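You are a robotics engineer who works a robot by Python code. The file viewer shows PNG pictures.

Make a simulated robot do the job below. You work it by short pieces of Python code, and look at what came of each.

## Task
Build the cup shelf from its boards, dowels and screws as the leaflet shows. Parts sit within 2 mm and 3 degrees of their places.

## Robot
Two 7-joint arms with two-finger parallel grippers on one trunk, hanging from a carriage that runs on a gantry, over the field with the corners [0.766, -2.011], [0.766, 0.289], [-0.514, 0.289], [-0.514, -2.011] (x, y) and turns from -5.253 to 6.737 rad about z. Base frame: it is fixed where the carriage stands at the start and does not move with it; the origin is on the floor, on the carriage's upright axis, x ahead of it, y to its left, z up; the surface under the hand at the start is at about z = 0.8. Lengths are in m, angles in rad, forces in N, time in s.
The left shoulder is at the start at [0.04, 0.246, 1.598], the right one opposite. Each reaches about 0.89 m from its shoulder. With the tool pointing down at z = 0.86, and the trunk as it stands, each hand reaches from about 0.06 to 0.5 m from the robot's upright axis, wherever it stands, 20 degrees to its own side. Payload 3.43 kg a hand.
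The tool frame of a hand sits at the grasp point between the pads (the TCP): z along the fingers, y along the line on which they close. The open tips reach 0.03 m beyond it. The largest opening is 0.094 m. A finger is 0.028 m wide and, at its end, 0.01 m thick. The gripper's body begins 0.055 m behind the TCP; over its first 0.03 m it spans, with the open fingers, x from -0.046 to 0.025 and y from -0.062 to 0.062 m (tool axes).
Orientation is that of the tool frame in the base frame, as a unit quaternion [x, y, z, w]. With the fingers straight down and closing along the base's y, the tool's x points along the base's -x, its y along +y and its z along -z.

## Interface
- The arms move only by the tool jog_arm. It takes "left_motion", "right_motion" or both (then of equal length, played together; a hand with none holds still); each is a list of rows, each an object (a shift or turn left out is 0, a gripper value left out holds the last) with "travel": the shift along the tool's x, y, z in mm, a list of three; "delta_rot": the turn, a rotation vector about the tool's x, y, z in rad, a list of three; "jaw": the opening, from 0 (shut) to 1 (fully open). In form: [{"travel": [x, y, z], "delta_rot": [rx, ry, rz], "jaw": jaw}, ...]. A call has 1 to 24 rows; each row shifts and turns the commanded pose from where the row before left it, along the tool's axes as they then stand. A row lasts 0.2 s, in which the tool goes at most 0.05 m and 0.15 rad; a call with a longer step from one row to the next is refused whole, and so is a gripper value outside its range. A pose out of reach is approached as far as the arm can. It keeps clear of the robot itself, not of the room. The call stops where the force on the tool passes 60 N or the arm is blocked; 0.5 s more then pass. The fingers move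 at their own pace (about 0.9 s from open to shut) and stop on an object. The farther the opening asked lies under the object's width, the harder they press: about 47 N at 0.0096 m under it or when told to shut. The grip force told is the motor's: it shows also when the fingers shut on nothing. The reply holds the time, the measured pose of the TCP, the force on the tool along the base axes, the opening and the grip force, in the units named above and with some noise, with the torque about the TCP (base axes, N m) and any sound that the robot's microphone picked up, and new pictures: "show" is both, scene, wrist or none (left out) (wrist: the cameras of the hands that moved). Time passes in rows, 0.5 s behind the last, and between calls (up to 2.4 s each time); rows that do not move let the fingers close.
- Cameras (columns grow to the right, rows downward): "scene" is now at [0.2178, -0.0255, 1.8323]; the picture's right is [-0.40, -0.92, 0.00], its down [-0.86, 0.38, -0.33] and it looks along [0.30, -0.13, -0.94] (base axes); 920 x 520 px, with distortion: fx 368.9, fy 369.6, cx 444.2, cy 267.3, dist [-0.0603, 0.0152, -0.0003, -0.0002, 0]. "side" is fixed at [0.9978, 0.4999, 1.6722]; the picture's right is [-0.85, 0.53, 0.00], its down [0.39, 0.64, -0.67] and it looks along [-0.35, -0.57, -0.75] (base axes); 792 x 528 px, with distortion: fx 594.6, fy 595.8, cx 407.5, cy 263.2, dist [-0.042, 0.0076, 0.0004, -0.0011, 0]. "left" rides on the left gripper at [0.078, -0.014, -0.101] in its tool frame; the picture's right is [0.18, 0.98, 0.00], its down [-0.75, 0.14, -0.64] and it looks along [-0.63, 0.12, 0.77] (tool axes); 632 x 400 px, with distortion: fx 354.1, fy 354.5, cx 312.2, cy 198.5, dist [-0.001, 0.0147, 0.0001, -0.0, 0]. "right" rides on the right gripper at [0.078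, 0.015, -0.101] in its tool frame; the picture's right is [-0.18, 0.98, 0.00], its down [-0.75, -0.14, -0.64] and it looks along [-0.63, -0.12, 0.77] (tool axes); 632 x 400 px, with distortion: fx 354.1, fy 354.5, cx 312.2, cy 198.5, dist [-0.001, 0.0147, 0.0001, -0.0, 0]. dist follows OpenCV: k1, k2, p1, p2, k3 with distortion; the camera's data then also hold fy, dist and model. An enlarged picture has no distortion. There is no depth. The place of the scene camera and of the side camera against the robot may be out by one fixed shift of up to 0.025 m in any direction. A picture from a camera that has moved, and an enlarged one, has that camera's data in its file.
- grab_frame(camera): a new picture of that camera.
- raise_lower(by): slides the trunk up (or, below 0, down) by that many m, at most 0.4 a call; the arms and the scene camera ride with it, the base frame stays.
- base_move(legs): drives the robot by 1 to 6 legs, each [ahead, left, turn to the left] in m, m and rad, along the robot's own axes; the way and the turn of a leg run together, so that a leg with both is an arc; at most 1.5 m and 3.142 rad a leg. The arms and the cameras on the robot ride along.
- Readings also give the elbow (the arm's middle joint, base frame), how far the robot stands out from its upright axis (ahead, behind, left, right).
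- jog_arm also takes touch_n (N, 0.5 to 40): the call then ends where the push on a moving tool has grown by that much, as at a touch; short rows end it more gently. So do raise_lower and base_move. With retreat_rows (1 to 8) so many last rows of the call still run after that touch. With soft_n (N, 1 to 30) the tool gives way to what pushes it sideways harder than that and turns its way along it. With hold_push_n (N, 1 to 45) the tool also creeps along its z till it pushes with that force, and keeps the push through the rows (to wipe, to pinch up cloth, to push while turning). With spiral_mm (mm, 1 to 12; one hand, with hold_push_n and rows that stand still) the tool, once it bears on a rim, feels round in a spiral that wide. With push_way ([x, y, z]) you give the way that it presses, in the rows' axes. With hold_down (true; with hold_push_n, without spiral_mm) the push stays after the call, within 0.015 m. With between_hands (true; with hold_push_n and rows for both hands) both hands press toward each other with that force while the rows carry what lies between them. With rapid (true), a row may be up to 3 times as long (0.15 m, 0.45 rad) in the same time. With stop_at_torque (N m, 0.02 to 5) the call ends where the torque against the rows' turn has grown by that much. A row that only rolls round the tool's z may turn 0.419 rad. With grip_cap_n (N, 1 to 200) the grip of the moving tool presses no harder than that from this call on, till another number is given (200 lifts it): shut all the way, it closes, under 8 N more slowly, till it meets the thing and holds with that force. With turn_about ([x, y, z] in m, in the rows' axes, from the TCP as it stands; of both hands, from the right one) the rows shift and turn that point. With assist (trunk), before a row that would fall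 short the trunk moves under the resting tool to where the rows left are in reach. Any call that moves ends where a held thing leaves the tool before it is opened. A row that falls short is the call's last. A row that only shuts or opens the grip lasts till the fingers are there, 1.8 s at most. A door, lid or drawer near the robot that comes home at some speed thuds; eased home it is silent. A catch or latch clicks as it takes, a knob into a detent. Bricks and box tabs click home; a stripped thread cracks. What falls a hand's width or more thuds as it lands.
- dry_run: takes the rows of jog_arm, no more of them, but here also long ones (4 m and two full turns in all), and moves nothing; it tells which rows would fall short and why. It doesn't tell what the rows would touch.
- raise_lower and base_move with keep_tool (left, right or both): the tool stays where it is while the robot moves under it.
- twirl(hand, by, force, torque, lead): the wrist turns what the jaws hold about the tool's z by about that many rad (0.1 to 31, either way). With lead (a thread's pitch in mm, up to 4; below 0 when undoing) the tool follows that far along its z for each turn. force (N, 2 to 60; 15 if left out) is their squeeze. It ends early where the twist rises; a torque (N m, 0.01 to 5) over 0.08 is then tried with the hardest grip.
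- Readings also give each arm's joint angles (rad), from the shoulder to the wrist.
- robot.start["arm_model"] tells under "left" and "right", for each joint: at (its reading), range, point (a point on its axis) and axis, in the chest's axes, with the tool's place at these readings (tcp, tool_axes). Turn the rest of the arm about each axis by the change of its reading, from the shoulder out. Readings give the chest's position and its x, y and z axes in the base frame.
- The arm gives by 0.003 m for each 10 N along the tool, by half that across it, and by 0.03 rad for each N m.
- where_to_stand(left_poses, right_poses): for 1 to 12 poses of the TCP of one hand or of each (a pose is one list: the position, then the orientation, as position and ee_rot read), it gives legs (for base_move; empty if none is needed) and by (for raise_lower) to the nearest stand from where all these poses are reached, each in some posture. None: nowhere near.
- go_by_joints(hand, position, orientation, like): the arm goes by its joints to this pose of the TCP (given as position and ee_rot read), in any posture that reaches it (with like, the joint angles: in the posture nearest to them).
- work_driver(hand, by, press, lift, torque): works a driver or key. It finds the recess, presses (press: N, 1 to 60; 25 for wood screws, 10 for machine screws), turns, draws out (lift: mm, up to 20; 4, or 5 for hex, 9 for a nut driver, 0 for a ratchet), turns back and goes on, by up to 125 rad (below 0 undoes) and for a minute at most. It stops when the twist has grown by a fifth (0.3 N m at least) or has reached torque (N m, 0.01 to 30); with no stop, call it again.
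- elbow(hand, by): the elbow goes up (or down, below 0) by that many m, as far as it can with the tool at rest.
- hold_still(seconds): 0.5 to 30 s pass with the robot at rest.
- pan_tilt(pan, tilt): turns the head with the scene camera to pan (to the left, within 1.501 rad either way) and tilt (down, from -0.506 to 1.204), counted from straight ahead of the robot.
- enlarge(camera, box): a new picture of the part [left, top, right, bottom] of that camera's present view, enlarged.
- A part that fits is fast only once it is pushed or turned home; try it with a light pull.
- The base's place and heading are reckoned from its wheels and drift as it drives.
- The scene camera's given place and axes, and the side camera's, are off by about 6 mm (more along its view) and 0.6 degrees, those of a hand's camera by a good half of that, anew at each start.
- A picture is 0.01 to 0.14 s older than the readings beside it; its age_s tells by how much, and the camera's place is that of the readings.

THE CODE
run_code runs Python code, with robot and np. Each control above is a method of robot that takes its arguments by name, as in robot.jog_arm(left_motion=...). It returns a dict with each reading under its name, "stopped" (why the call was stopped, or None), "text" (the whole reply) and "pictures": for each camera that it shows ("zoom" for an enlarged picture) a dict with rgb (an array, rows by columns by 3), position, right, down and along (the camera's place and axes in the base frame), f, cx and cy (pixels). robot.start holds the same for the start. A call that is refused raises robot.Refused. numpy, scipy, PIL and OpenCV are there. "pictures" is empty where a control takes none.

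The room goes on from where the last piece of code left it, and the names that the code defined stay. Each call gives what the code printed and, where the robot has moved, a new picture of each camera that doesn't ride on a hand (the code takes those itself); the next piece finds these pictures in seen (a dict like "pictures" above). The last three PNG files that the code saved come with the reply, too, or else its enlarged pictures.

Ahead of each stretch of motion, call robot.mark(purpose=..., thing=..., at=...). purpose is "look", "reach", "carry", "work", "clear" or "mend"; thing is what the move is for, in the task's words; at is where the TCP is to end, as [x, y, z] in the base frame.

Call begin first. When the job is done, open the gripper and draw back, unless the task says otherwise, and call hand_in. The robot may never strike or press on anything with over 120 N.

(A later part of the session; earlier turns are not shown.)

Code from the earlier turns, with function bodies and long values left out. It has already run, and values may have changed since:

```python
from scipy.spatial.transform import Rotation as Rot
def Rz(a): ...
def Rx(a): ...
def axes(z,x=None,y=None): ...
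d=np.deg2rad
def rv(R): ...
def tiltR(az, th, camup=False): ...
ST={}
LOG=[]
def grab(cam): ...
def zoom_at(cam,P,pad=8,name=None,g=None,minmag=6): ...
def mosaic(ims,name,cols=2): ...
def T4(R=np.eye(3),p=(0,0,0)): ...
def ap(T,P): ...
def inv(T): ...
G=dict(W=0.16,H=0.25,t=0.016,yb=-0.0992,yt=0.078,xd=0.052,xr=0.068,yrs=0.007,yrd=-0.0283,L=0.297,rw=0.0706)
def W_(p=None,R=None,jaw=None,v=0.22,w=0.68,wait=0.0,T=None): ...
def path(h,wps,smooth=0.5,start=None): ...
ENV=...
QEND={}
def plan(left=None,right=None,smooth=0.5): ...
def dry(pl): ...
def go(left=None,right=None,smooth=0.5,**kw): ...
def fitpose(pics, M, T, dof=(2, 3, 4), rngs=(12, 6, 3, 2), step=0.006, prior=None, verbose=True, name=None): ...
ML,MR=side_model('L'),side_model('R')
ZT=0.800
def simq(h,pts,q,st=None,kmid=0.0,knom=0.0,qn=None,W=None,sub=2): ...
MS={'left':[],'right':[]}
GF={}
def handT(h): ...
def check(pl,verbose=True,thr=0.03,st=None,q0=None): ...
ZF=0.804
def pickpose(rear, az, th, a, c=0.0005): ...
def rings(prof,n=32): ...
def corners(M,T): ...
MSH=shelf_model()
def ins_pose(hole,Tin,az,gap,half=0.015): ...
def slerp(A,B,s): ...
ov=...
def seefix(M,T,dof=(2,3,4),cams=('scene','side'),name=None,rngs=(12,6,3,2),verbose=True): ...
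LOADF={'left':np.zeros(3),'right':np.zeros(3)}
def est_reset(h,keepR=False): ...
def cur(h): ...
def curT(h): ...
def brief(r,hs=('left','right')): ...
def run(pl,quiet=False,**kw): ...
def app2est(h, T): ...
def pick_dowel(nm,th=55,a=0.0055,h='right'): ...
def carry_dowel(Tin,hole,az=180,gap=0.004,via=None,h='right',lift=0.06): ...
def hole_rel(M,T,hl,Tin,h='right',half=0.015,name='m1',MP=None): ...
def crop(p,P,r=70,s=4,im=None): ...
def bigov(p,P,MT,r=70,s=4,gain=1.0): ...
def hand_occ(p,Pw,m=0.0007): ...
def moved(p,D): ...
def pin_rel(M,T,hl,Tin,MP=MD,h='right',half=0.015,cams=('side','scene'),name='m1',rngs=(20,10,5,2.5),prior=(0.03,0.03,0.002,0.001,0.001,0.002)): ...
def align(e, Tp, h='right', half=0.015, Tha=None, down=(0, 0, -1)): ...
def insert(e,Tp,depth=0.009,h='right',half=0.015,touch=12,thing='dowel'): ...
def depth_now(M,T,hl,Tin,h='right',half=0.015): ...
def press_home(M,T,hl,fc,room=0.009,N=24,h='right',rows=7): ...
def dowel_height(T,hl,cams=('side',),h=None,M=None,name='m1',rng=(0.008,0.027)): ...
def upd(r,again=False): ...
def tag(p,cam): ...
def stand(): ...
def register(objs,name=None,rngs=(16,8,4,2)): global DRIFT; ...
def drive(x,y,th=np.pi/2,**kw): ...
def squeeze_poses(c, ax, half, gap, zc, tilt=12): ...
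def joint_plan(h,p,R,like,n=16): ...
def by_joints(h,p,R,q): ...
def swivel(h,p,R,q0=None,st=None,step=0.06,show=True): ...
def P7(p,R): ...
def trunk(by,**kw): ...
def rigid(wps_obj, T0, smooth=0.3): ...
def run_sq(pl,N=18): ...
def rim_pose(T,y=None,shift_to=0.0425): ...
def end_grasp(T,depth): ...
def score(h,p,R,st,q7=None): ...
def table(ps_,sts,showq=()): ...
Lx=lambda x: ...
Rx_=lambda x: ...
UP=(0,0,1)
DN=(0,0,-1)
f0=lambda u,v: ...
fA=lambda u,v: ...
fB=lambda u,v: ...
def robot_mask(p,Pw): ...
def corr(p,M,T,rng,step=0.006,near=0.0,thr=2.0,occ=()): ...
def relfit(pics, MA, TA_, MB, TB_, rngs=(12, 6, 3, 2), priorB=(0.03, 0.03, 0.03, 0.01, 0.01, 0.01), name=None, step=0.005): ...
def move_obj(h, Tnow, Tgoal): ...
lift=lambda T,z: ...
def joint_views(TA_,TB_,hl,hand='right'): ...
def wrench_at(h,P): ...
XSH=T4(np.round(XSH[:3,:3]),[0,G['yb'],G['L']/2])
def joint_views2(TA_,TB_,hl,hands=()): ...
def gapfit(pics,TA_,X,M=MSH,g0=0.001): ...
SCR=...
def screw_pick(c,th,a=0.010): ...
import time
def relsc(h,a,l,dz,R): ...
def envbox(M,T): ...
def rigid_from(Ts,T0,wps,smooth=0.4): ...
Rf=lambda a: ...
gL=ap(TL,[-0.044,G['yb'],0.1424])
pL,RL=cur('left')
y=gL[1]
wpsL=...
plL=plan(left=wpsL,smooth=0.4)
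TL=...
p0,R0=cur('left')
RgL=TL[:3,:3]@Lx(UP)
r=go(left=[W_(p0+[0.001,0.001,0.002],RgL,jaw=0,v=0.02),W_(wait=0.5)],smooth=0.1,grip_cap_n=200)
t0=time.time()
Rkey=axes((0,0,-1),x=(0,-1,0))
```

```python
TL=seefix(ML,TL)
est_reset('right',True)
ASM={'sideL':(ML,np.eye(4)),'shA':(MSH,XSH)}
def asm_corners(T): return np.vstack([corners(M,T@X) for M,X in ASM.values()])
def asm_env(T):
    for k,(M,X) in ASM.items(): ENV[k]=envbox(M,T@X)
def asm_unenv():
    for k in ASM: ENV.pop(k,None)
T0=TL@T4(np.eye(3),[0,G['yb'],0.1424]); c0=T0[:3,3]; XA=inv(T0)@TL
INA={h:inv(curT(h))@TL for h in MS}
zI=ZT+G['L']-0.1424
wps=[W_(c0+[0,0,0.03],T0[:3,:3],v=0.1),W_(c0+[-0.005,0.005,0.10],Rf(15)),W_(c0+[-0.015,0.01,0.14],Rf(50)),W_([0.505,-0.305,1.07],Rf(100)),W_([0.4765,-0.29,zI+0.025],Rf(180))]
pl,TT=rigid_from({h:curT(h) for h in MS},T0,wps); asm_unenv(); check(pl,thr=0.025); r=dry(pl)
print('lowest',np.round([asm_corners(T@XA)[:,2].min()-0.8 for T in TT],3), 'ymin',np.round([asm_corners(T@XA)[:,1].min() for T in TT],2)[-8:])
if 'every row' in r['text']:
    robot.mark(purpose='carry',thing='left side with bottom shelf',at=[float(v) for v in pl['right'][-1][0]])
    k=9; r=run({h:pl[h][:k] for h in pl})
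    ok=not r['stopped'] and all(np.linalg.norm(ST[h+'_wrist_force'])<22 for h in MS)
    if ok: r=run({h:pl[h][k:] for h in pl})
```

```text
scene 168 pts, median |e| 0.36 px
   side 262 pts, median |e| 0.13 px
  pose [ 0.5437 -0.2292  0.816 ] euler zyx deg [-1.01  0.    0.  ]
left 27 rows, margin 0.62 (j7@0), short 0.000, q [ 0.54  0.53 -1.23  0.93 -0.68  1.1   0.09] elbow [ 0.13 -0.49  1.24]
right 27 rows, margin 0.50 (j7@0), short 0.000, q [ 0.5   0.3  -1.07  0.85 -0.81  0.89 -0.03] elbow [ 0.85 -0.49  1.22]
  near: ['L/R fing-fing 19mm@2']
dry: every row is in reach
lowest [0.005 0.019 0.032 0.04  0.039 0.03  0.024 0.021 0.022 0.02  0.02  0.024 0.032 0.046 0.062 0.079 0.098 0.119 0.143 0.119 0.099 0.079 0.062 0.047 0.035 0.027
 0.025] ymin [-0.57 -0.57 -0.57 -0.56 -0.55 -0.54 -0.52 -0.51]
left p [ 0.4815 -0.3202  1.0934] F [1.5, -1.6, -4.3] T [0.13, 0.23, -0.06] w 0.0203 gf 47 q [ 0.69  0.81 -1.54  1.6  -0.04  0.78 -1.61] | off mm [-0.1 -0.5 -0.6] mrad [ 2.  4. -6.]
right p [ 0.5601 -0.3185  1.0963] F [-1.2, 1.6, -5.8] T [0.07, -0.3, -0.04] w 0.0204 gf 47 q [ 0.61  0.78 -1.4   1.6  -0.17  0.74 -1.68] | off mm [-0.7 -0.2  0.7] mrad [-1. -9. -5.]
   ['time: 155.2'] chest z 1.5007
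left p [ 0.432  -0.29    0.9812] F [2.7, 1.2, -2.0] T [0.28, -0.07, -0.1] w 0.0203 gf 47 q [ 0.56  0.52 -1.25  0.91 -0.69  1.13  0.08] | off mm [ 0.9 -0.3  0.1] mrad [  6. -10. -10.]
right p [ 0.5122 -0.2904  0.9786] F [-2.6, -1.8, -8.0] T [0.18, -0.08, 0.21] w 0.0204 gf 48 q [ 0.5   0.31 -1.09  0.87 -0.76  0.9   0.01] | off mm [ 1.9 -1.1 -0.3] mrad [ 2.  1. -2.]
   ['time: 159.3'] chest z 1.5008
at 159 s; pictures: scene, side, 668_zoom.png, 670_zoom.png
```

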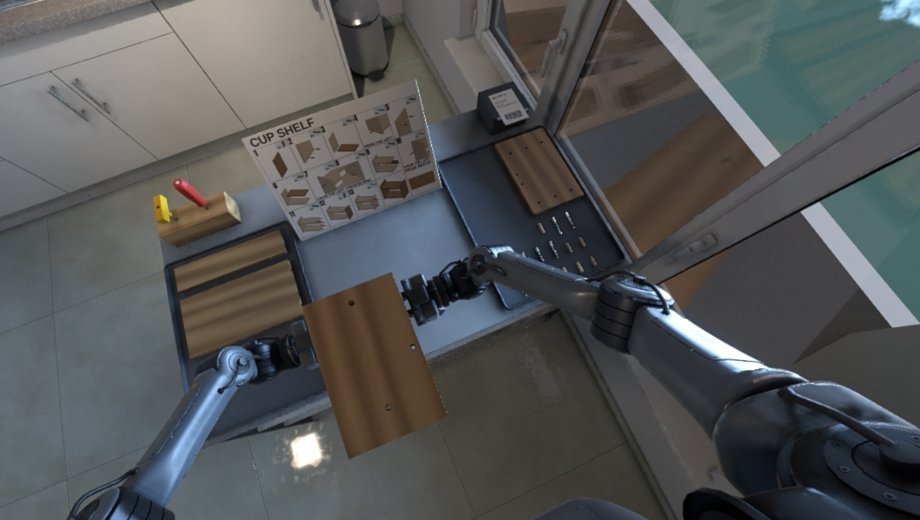

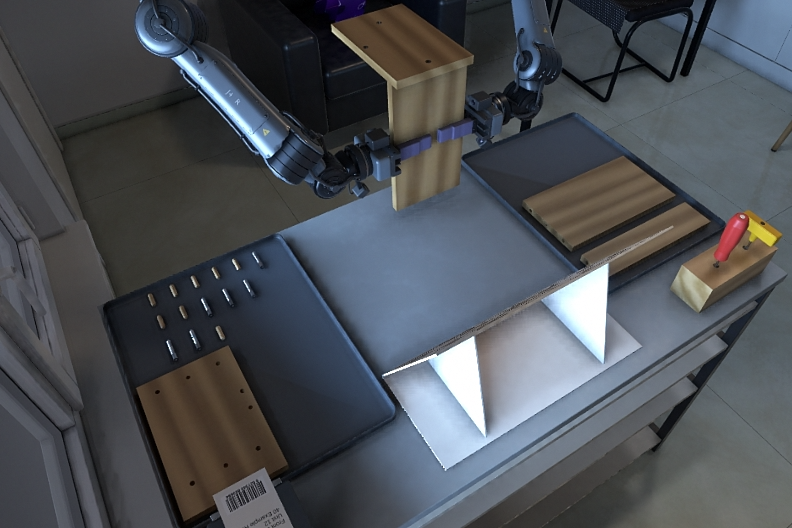

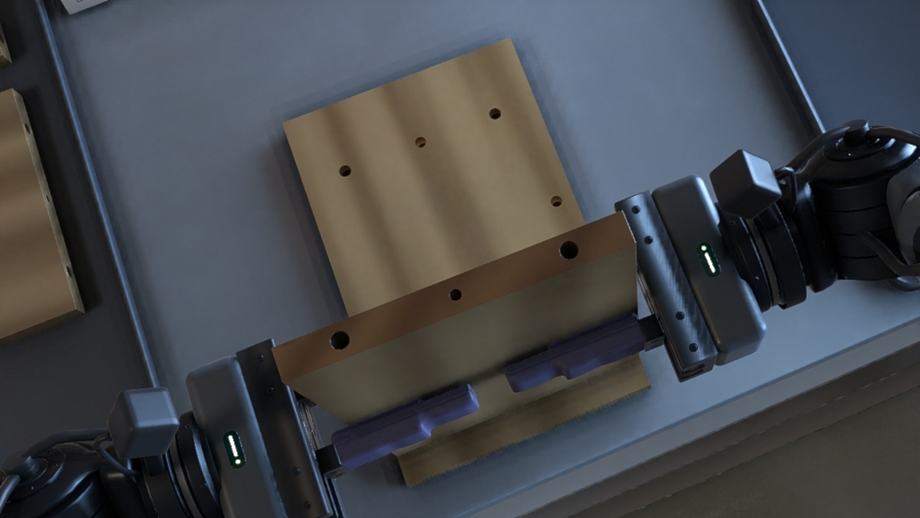

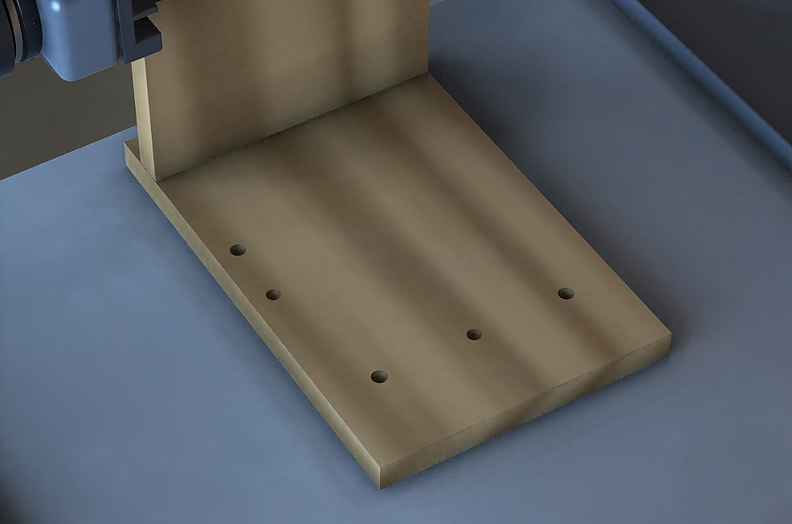

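```python
def asm_model():
    B=[];Hs=[]
    for M,X in ASM.values():
        for lo,hi in M['boxes']:
            c=ap(X,[lo,hi]); B.append((c.min(0),c.max(0)))
        for c,r_,ax,s in M.get('holes',[]):
            n=X[:3,ax]*s; k=int(np.argmax(np.abs(n))); Hs.append((tuple(ap(X,c)),r_,k,int(np.sign(n[k]))))
    return dict(boxes=B,holes=Hs)
MA=asm_model()
LOADF['left']=np.array(ST['left_wrist_force']); LOADF['right']=np.array(ST['right_wrist_force'])
E0={h:curT(h) for h in MS}; s0=stand()
robot.mark(purpose='carry',thing='left side with bottom shelf',at=[0.533,-0.13,0.955])
r=drive(0.55,-0.54)
TA=TT[-1]@XA; TA[:2,3]+=np.array(stand()[:2])-s0[:2]
TA=seefix(MA,TA,dof=range(6),name='m1'); print('lowest',asm_corners(TA)[8:,2].min()-ZT)
```

```text
left p [ 0.4534 -0.1294  0.9823] F [1.9, -1.0, -2.1] T [0.24, -0.19, -0.07] w 0.0203 gf 47 q [ 0.56  0.52 -1.25  0.91 -0.69  1.13  0.07] | off mm [0. 0. 0.] mrad [0. 0. 0.]
right p [ 0.5339 -0.1314  0.9793] F [-2.4, -1.0, -7.3] T [0.21, 0.04, 0.14] w 0.0204 gf 47 q [ 0.5   0.31 -1.09  0.87 -0.76  0.9   0.01] | off mm [0. 0. 0.] mrad [0. 0. 0.]
   ['time: 161.0'] chest z 1.4997
   stand [ 0.5517 -0.5444  1.5721  1.4997]
   scene 218 pts, median |e| 0.15 px
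   side 309 pts, median |e| 0.19 px
  pose [ 0.5006 -0.2312  1.1199] euler zyx deg [  -0.46    0.54 -179.17]
lowest 0.02350700635660985
at 161 s; pictures: scene, side, m1.png
```

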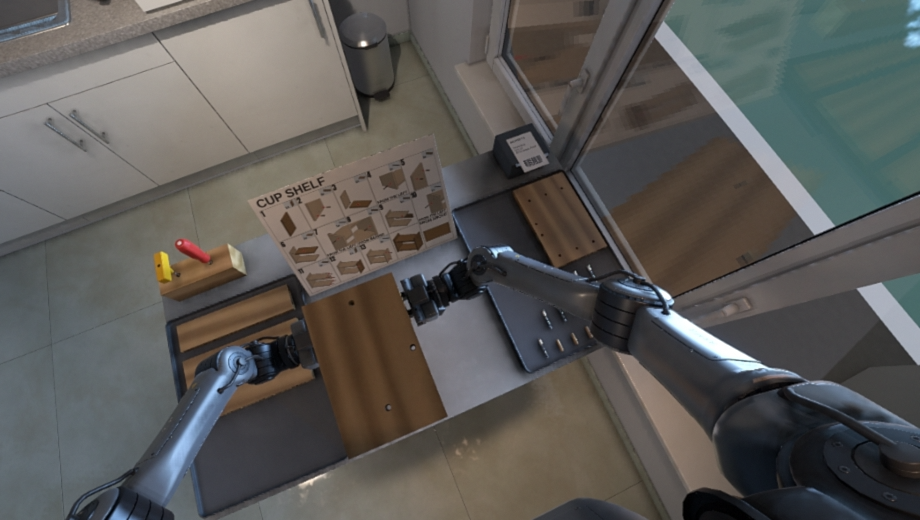

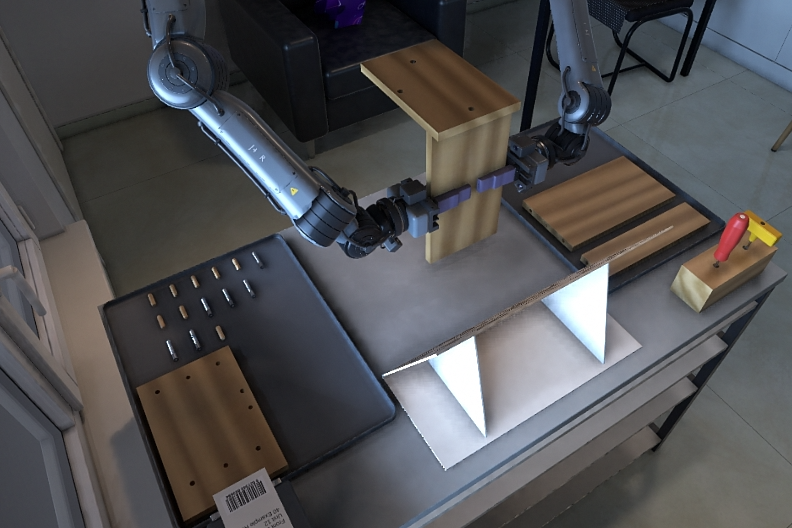

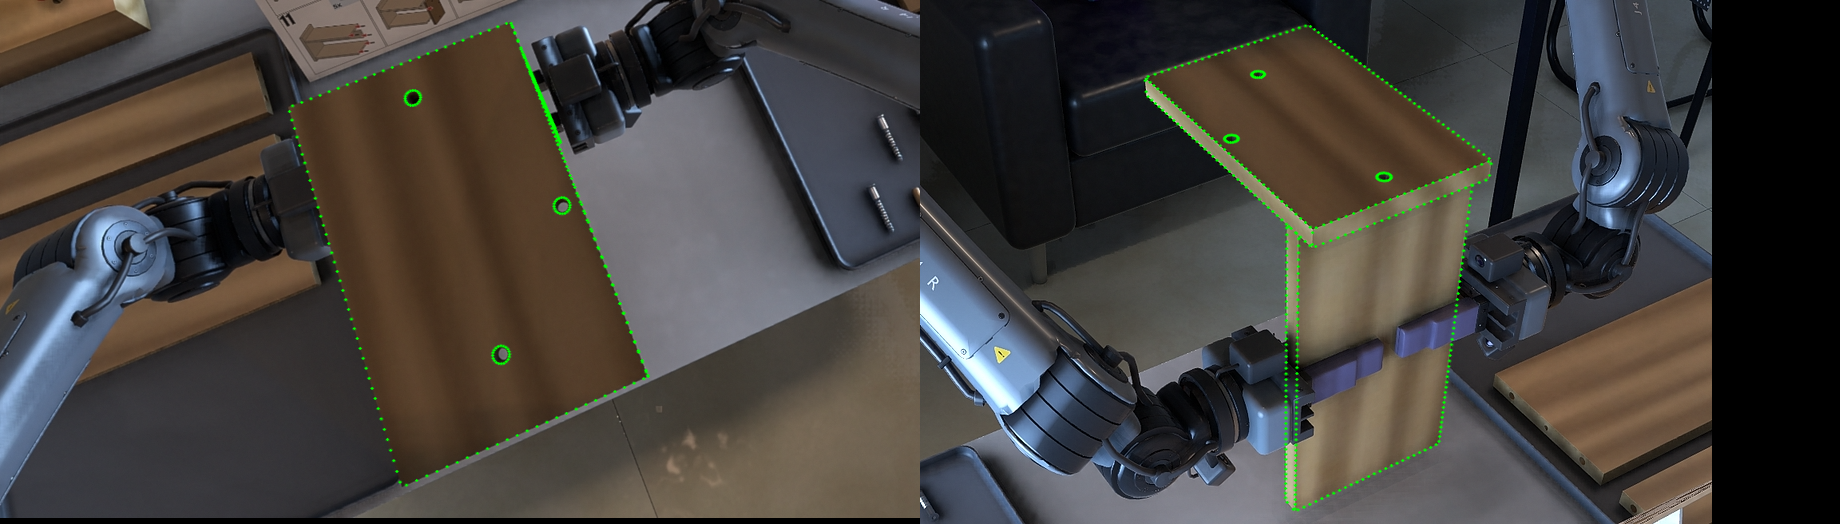

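```python
T0=TA@T4(np.eye(3),[0,G['yb'],0.1424]); XA=inv(T0)@TA; Rg=Rz(d(-0.4))@Rx(np.pi)
c1=np.array([T0[0,3],T0[1,3],zI-0.0012])
pl,TT=rigid_from({h:curT(h) for h in MS},T0,[W_(c1+[0,0,0.006],Rg,v=0.05),W_(c1,v=0.012)],smooth=0.2)
r=run(pl); 
for h in MS: LOADF[h]=np.zeros(3)
TA=seefix(MA,TT[-1]@XA,dof=range(6)); print('lowest',asm_corners(TA)[8:,2].min()-ZT); asm_env(TA)
g=grab('side'); ps=[zoom_at('side',[[c[0],c[1]+s,ZF] for c in list(SCR.values())[3:] for s in (-0.03,0.03)],4,g=g), zoom_at('scene',[[c[0],c[1]+s,ZF] for c in list(SCR.values())[:2] for s in (-0.03,0.03)],4)]
mosaic(ps,'m1')
```

```text
left p [ 0.4541 -0.1288  0.9577] F [0.1, 0.3, 4.1] T [0.12, 0.77, -0.09] w 0.0203 gf 46 q [ 0.6   0.43 -1.36  0.72 -0.64  1.25  0.08] | off mm [0.7 0.6 1.4] mrad [-1. -1. -2.]
right p [ 0.5337 -0.1298  0.9559] F [3.9, -3.3, 7.6] T [0.21, -0.53, 0.26] w 0.0204 gf 47 q [ 0.54  0.24 -1.18  0.7  -0.73  1.    0.  ] | off mm [-0.1  1.5  1.8] mrad [-0.  3. -3.]
   ['time: 162.5'] chest z 1.5
   scene 205 pts, median |e| 0.19 px
   side 318 pts, median |e| 0.15 px
  pose [ 0.4991 -0.2277  1.0979] euler zyx deg [ -0.57  -0.02 179.83]
lowest 0.0005838325073245221
at 163 s; pictures: scene, side, m1.png
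```

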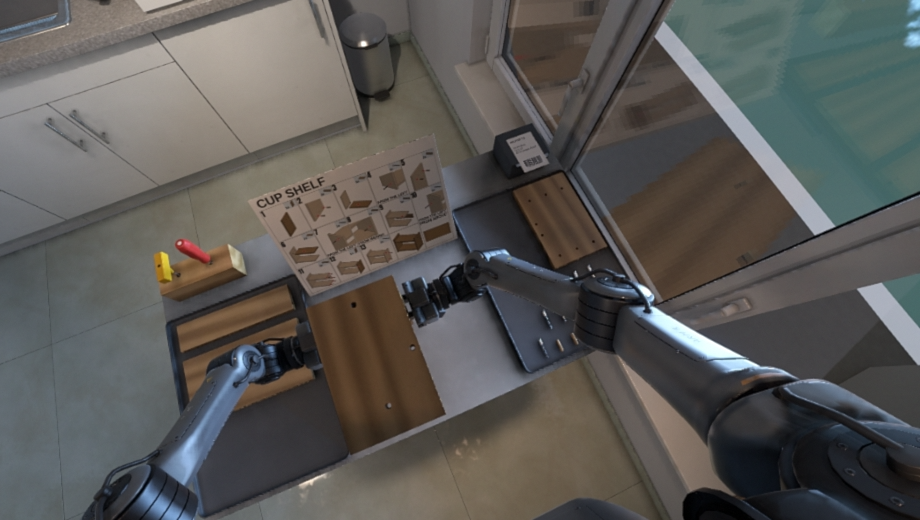

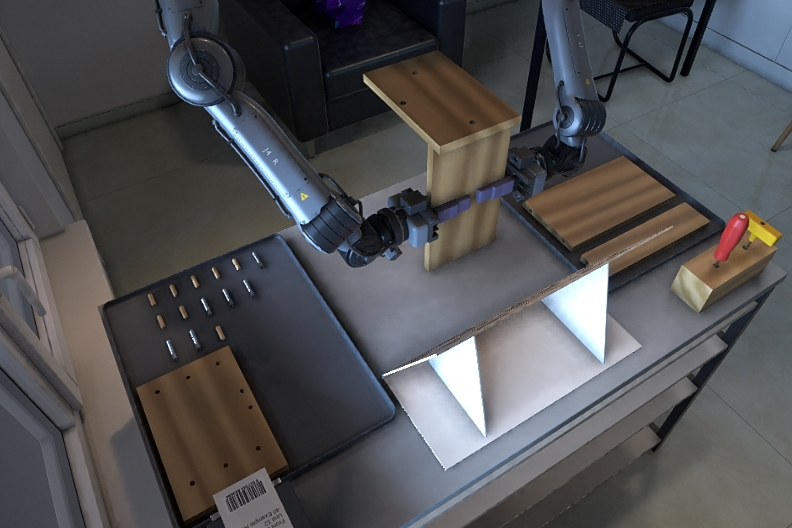

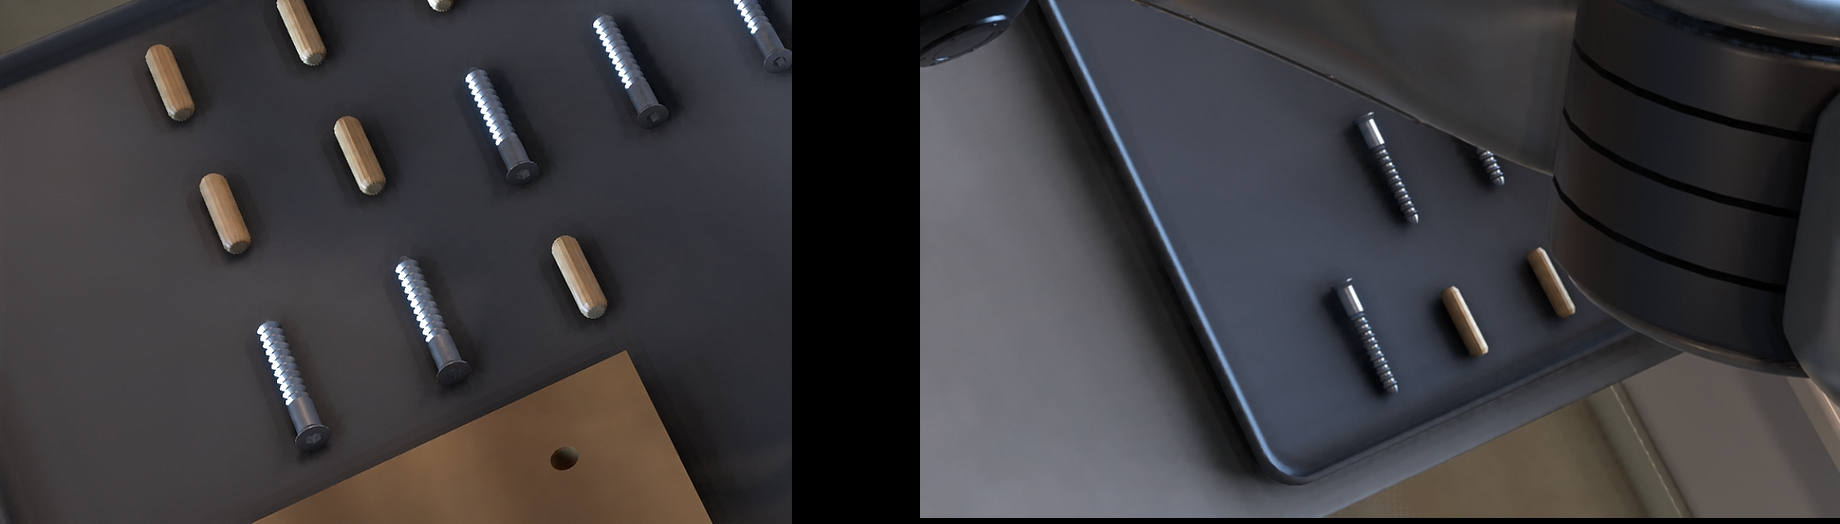

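```python
MSC=dict(boxes=[],hulls=[rings([(0.005,-0.025),(0.005,-0.0243),(0.0035,-0.0228)]),rings([(0.0035,-0.0228),(0.0033,0.021),(0.001,0.025)])],step=0.0008,wood=False)
def screw_T(c,az=-np.pi/2):
    u=np.array([np.cos(az),np.sin(az),-0.0015/0.046]); return T4(axes(u,x=(0,0,1)),[c[0],c[1],ZF+0.0042])
ims=[]
for nm,cam in (('s5','side'),('s6','side'),('s4','side'),('s1','scene'),('s2','scene'),('s1','side')):
    T=screw_T(SCR[nm]); p=zoom_at(cam,corners(MSC,T),5); ims.append(bigov(p,[T[:3,3]],[(MSC,T)],r=110,s=3,gain=1.4))
mosaic(ims,'m1',3)
```

```text
at 163 s; pictures: m1.png
```

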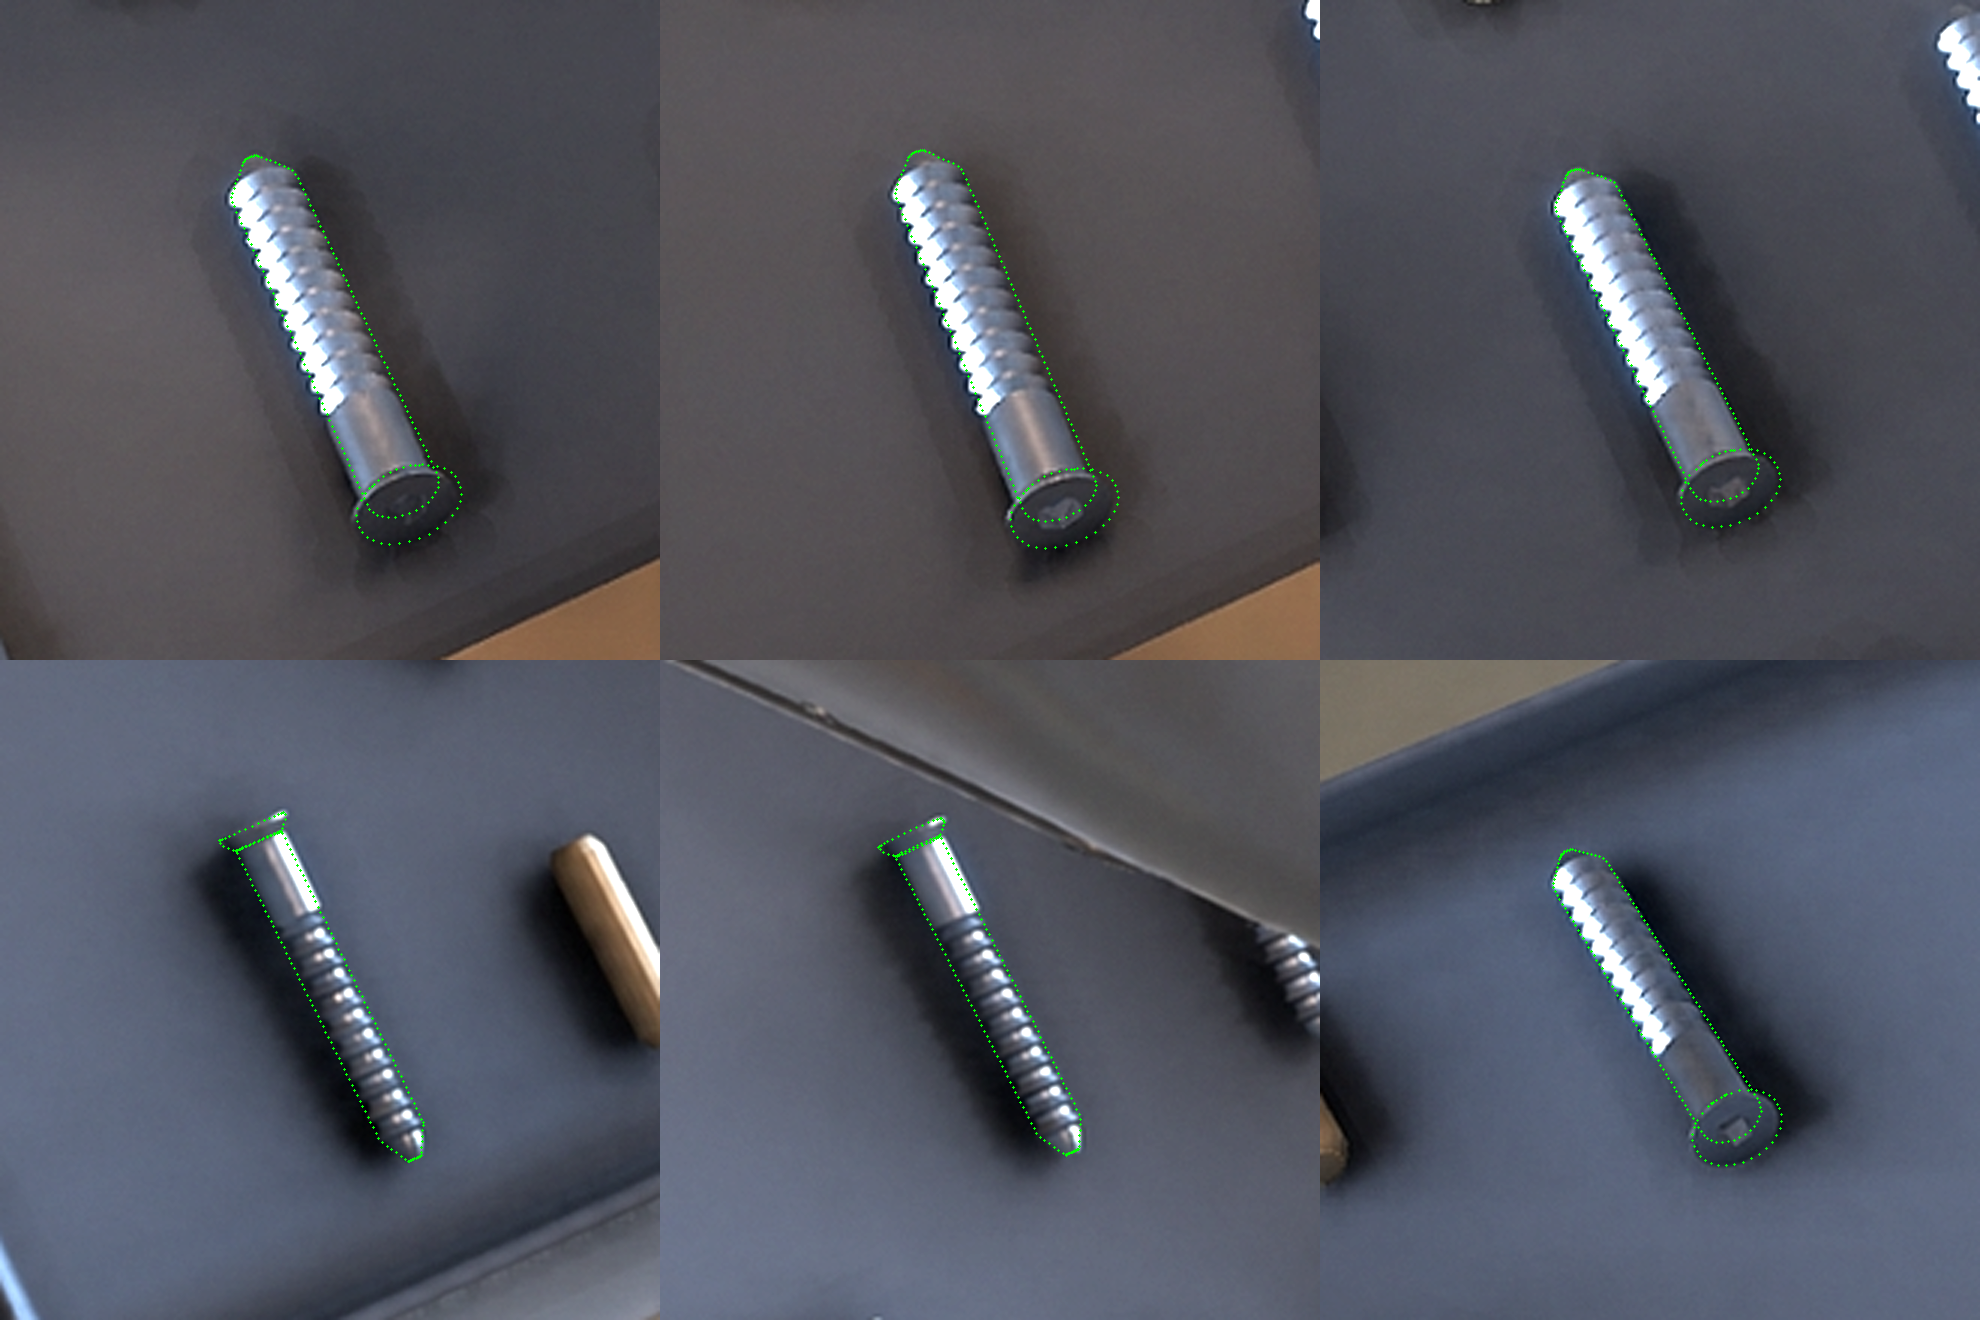

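```python
SCR['s5']=(1.0213,-0.2029); SCR['s6']=(1.0633,-0.2029)
THS=d(25); AS=0.008
def screw_pose(T,th=THS,a=AS,c=0.0):
    u=T[:3,2]; return pickpose(T[:3,3]-0.025*u,np.arctan2(u[1],u[0]),th,a,c)
def screw_in(th=THS,a=AS):
    ut=np.array([np.cos(th),0,np.sin(th)]); up=np.array([np.sin(th),0,-np.cos(th)]); u=ut-up*0.033; u/=np.linalg.norm(u)
    return T4(axes(u,x=(0,1,0)),np.array([-0.014,0,0.03])+up*0.0040+ut*(0.025-a))
Ts5=screw_T(SCR['s5']); ph,Rh=screw_pose(Ts5,c=0.007)
p0,R0=cur('right')
wps=[W_(jaw=0.45,wait=0.4),W_(p0+[0.10,0,0.005],v=0.2),W_([0.80,-0.16,0.96],slerp(R0,Rh,0.35),jaw=0.28),W_(ph+[-0.03,0,0.05],slerp(R0,Rh,0.9)),W_(ph+[0,0,0.015],Rh,v=0.15),W_(ph,v=0.05)]
pl=plan(right=wps,smooth=0.35); check(pl,thr=0.03); dry(pl); q1=QEND['right'].copy()
hole=ap(TA,[0,G['yb'],-0.016]); Tin=screw_in()
for az in (180,165):
    pi_,Ri=ins_pose(hole,Tin,d(az),0.004,0.025)
    pts=path('right',[W_(ph+[0,0,0.03],v=0.12),W_([0.9,-0.19,1.0],slerp(Rh,Ri,0.4)),W_(pi_+[0.12,0,0.03],slerp(Rh,Ri,0.85)),W_(pi_+[0,0,0.015],Ri),W_(pi_,v=0.04)],0.35,start=(ph,Rh))
    check({'right':pts},q0={'right':q1}); print(pi_)
```

```text
right 26 rows, margin 0.02 (j4@23), short 0.000, q [ 0.7   0.45 -0.48  0.07 -1.06 -0.84  0.73] elbow [ 0.93 -0.28  1.28]
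  near: ['right fing-trayR 7mm@25', 'right body-shA 8mm@0', 'right fing-shA 10mm@0', 'right fing-table 11mm@25', 'L/R fing-fing 21mm@1', 'right fing-sideR 23mm@25', 'right cam-rimRl 29mm@5']
dry: every row is in reach
right 22 rows, margin 0.02 (j6@7), short 0.064, q [ 0.01 -0.33 -0.44  2.02  1.41 -1.97 -2.39] elbow [ 0.67 -0.47  1.18]
  near: ['right fing-trayR 14mm@0', 'right fing-table 18mm@0', 'right fing-sideL 21mm@21', 'right fing-sideR 28mm@0']
[ 0.5286 -0.1284  1.1606]
right 21 rows, margin 0.03 (j6@6), short 0.066, q [-0.01 -0.29 -0.43  2.13  1.35 -1.97 -2.14] elbow [ 0.68 -0.48  1.18]
  near: ['right fing-trayR 14mm@0', 'right fing-table 18mm@0', 'right fing-sideL 21mm@20', 'right fing-sideR 28mm@0']
[ 0.5277 -0.1358  1.1606]
at 163 s; pictures: scene, side
```

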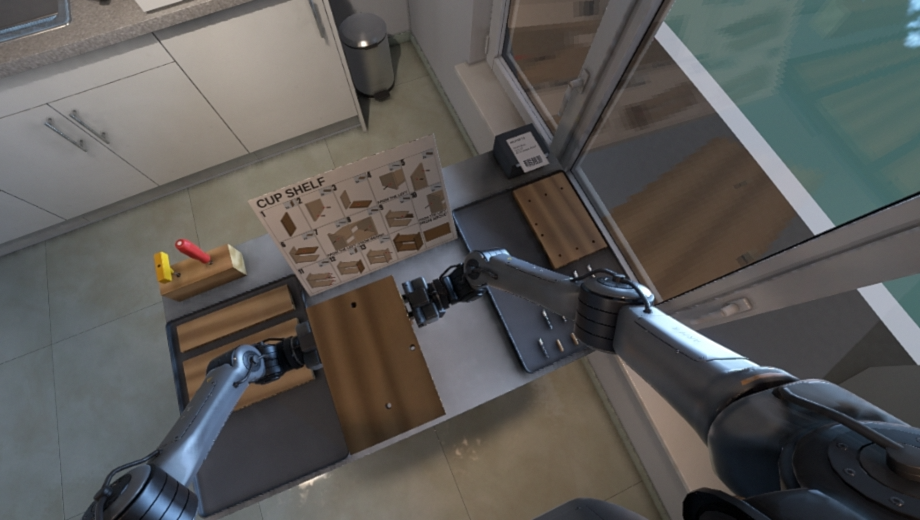

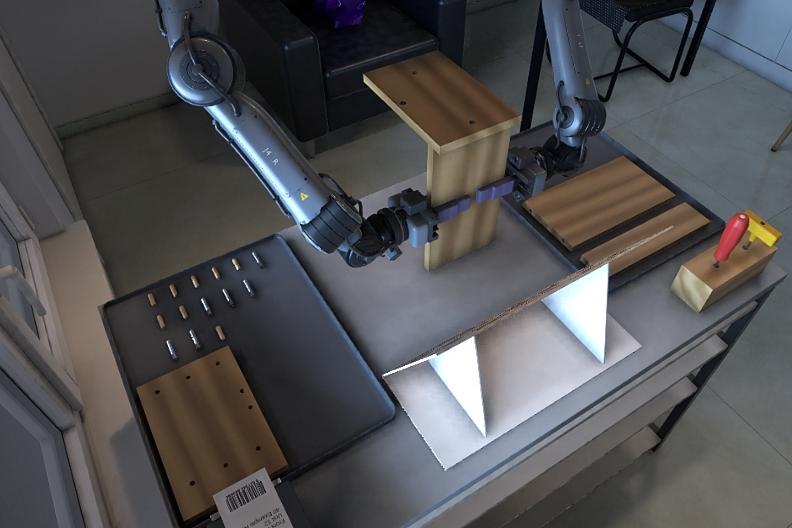

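```python
THS=d(20)
Ts=screw_T(SCR['s4']); ph,Rh=screw_pose(Ts,THS,c=0.007); Tin=screw_in(THS)
wps=[W_(jaw=0.45,wait=0.4),W_(p0+[0.10,0,0.008],v=0.2),W_([0.79,-0.18,0.97],slerp(R0,Rh,0.35),jaw=0.28),W_(ph+[-0.03,0,0.05],slerp(R0,Rh,0.9)),W_(ph+[0,0,0.015],Rh,v=0.15),W_(ph,v=0.05)]
pl=plan(right=wps,smooth=0.35); check(pl,thr=0.03); dry(pl); q1=QEND['right'].copy()
swivel('right',ph,Rh,q1)
pi_,Ri=ins_pose(hole,Tin,d(180),0.004,0.025); print(score('right',pi_,Ri,stand()))
for via in ([0.88,-0.2,0.97,0.5],[0.85,-0.18,0.95,0.6],[0.9,-0.15,1.0,0.7]):
    pts=path('right',[W_(ph+[0,0,0.03],v=0.12),W_(via[:3],slerp(Rh,Ri,via[3])),W_(pi_+[0.14,0,0.0],slerp(Rh,Ri,0.95)),W_(pi_+[0.03,0,0.02],Ri),W_(pi_+[0,0,0.012],Ri,v=0.1),W_(pi_,v=0.04)],0.35,start=(ph,Rh))
    check({'right':pts},q0={'right':q1}); dry({'right':pl['right']+pts})
    Q=simq('right',pts,q1,kmid=0.04,knom=0.01); print(np.round(Q[::4],2))
```

```text
right 25 rows, margin 0.12 (j5@21), short 0.000, q [ 0.31  0.71 -0.67  0.97 -1.31 -0.62  1.43] elbow [ 1.   -0.4   1.25]
  near: ['right fing-trayR 7mm@24', 'right body-shA 8mm@0', 'right fing-shA 10mm@0', 'right fing-table 11mm@24', 'L/R fing-fing 21mm@1']
dry: every row is in reach
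    [-0.04  0.11  0.32  1.25  0.23 -1.58 -0.57] m 0.43 elbow [ 0.84 -0.49  1.16]
    [-0.05  0.13  0.41  1.25 -0.32 -1.58 -0.11] m 0.43 elbow [ 0.85 -0.49  1.16]
    [ 0.    0.2   0.44  1.15 -0.84 -1.54  0.37] m 0.47 elbow [ 0.88 -0.47  1.17]
    [ 0.07  0.35  0.27  1.   -1.25 -1.37  0.85] m 0.22 elbow [ 0.92 -0.45  1.19]
    [ 0.16  0.55 -0.16  0.94 -1.36 -1.    1.19] m 0.10 elbow [ 0.97 -0.43  1.22]
    [ 0.31  0.71 -0.67  0.97 -1.31 -0.62  1.43] m 0.16 elbow [ 1.   -0.4   1.25]
    [ 0.53  0.81 -1.21  1.03 -1.18 -0.3   1.64] m 0.28 elbow [ 1.02 -0.36  1.29]
    [ 0.8   0.83 -1.75  1.1  -1.   -0.04  1.86] m 0.46 elbow [ 1.02 -0.33  1.32]
    [ 1.05  0.76 -2.27  1.17 -0.76  0.17  2.11] m 0.29 elbow [ 1.01 -0.28  1.35]
(np.float64(0.697379519545337), array([ 0.6271,  0.6745, -1.0381,  1.8159, -0.7232,  0.1703,  0.6818]))
right 24 rows, margin 0.08 (j5@2), short 0.000, q [ 0.37  0.46 -0.6   1.77 -1.1   0.01  0.51] elbow [ 0.93 -0.37  1.22]
  near: ['right fing-trayR 14mm@0', 'right fing-table 18mm@0', 'right fing-sideL 20mm@23']
dry: every row is in reach
[[ 0.3   0.73 -0.65  1.   -1.33 -0.63  1.46  0.  ]
 [ 0.12  0.88 -0.5   1.42 -1.29 -0.48  1.33  0.  ]
 [-0.03  0.96 -0.38  1.62 -1.13 -0.2   0.98  0.  ]
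 [ 0.01  0.92 -0.33  1.8  -1.12  0.03  0.75  0.  ]
 [ 0.25  0.75 -0.41  1.84 -1.18  0.19  0.57  0.  ]
 [ 0.38  0.49 -0.58  1.81 -1.12  0.03  0.55  0.  ]]
right 25 rows, margin 0.08 (j5@1), short 0.000, q [ 0.37  0.46 -0.59  1.77 -1.1   0.01  0.51] elbow [ 0.93 -0.37  1.22]
  near: ['right fing-trayR 14mm@0', 'right fing-table 18mm@0', 'right fing-sideL 20mm@24']
dry: every row is in reach
[[ 0.3   0.73 -0.65  1.   -1.33 -0.63  1.46  0.  ]
 [ 0.13  0.85 -0.52  1.37 -1.27 -0.49  1.3   0.  ]
 [ 0.02  0.9  -0.44  1.52 -1.1  -0.22  0.91  0.  ]
 [ 0.03  0.88 -0.39  1.61 -1.09  0.04  0.61  0.  ]
 [ 0.19  0.79 -0.38  1.81 -1.17  0.17  0.57  0.  ]
 [ 0.36  0.53 -0.54  1.83 -1.14  0.06  0.56  0.  ]
 [ 0.37  0.46 -0.59  1.77 -1.1   0.01  0.51  0.  ]]
right 26 rows, margin 0.08 (j5@1), short 0.000, q [ 0.36  0.45 -0.58  1.76 -1.11  0.01  0.5 ] elbow [ 0.93 -0.37  1.22]
  near: ['right fing-trayR 14mm@0', 'right fing-table 18mm@0', 'right fing-sideL 20mm@25']
dry: every row is in reach
[[ 0.3   0.73 -0.65  1.   -1.33 -0.63  1.46  0.  ]
 [ 0.14  0.88 -0.5   1.36 -1.29 -0.45  1.27  0.  ]
 [ 0.05  0.96 -0.39  1.47 -1.16 -0.12  0.86  0.  ]
 [ 0.12  0.94 -0.37  1.4  -1.2   0.23  0.43  0.  ]
 [ 0.16  0.84 -0.34  1.73 -1.2   0.22  0.51  0.  ]
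 [ 0.32  0.6  -0.47  1.84 -1.17  0.11  0.56  0.  ]
 [ 0.37  0.45 -0.58  1.77 -1.11  0.01  0.51  0.  ]]
at 163 s; pictures: scene, side
```

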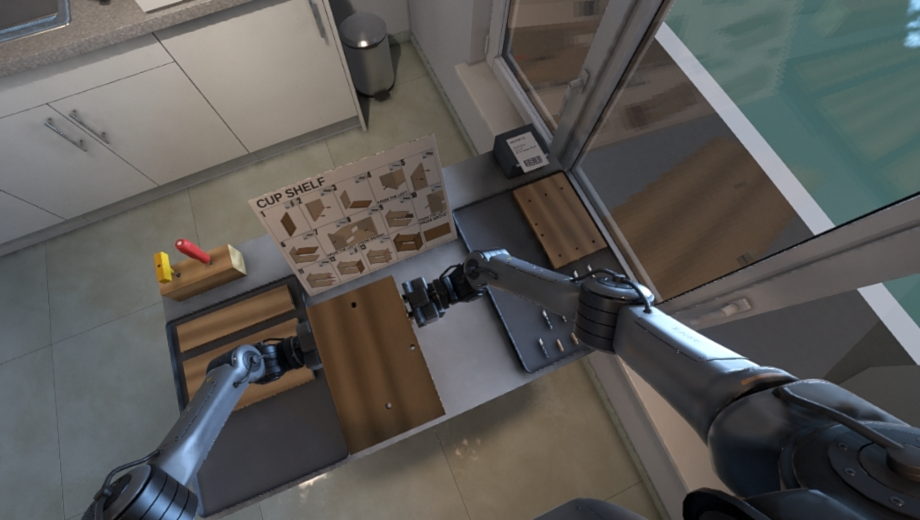

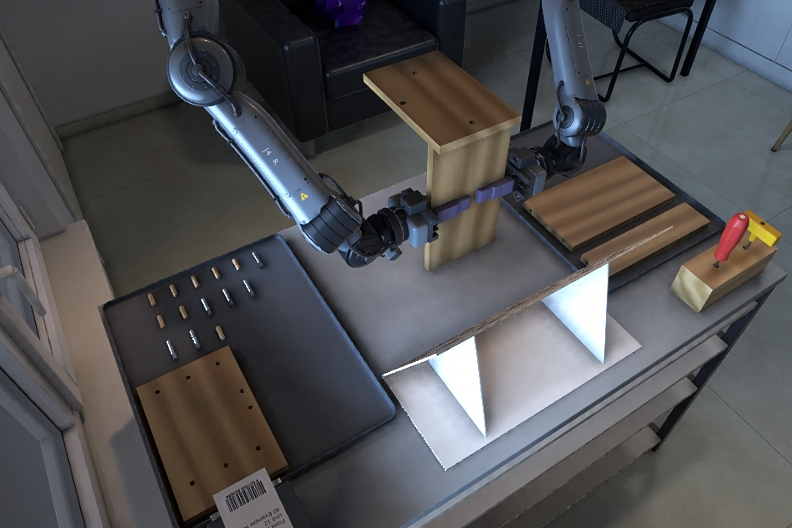

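```python
robot.mark(purpose='reach',thing='screw',at=[float(v) for v in ph])
r=run(pl); brief(r,['left'])
TA=seefix(MA,TA,dof=range(6)); asm_env(TA)
p=zoom_at('right',corners(MSC,Ts),25,g=GF['right'])
Tsa=fitpose([p],MSC,Ts,dof=(2,3,4),rngs=(14,8,4,2))
mosaic([grab('right'),ov(p,(MSC,Ts)),ov(p,(MSC,Tsa)),zoom_at('side',corners(MSC,Ts),10)],'m1')
```

```text
right p [ 0.9788 -0.2451  0.8433] F [-0.4, -0.2, 0.4] T [0.03, -0.01, -0.02] w 0.0261 gf 0 q [ 0.35  0.73 -0.77  0.96 -1.29 -0.56  1.47] | off mm [-0.2  3.8 -0.7] mrad [-3. -1.  1.]
   ['time: 170.5'] chest z 1.5018
left p [ 0.4552 -0.1285  0.9581] F [3.2, 0.1, -2.8] T [0.39, -0.59, 0.07] w 0.0203 gf 47 q [ 0.6   0.43 -1.36  0.72 -0.64  1.25  0.07] | off mm [1.8 0.9 1.8] mrad [ 6. -3. -4.]
   ['time: 170.5'] chest z 1.5018
   scene 257 pts, median |e| 0.21 px
   side 364 pts, median |e| 0.14 px
  pose [ 0.4998 -0.2291  1.0974] euler zyx deg [  -0.57    0.02 -179.72]
   right 64 pts, median |e| 0.48 px
  pose [ 0.9797 -0.2607  0.8082] euler zyx deg [ -92.28  -88.13 -180.  ]
at 170 s; pictures: scene, side, m1.png
```

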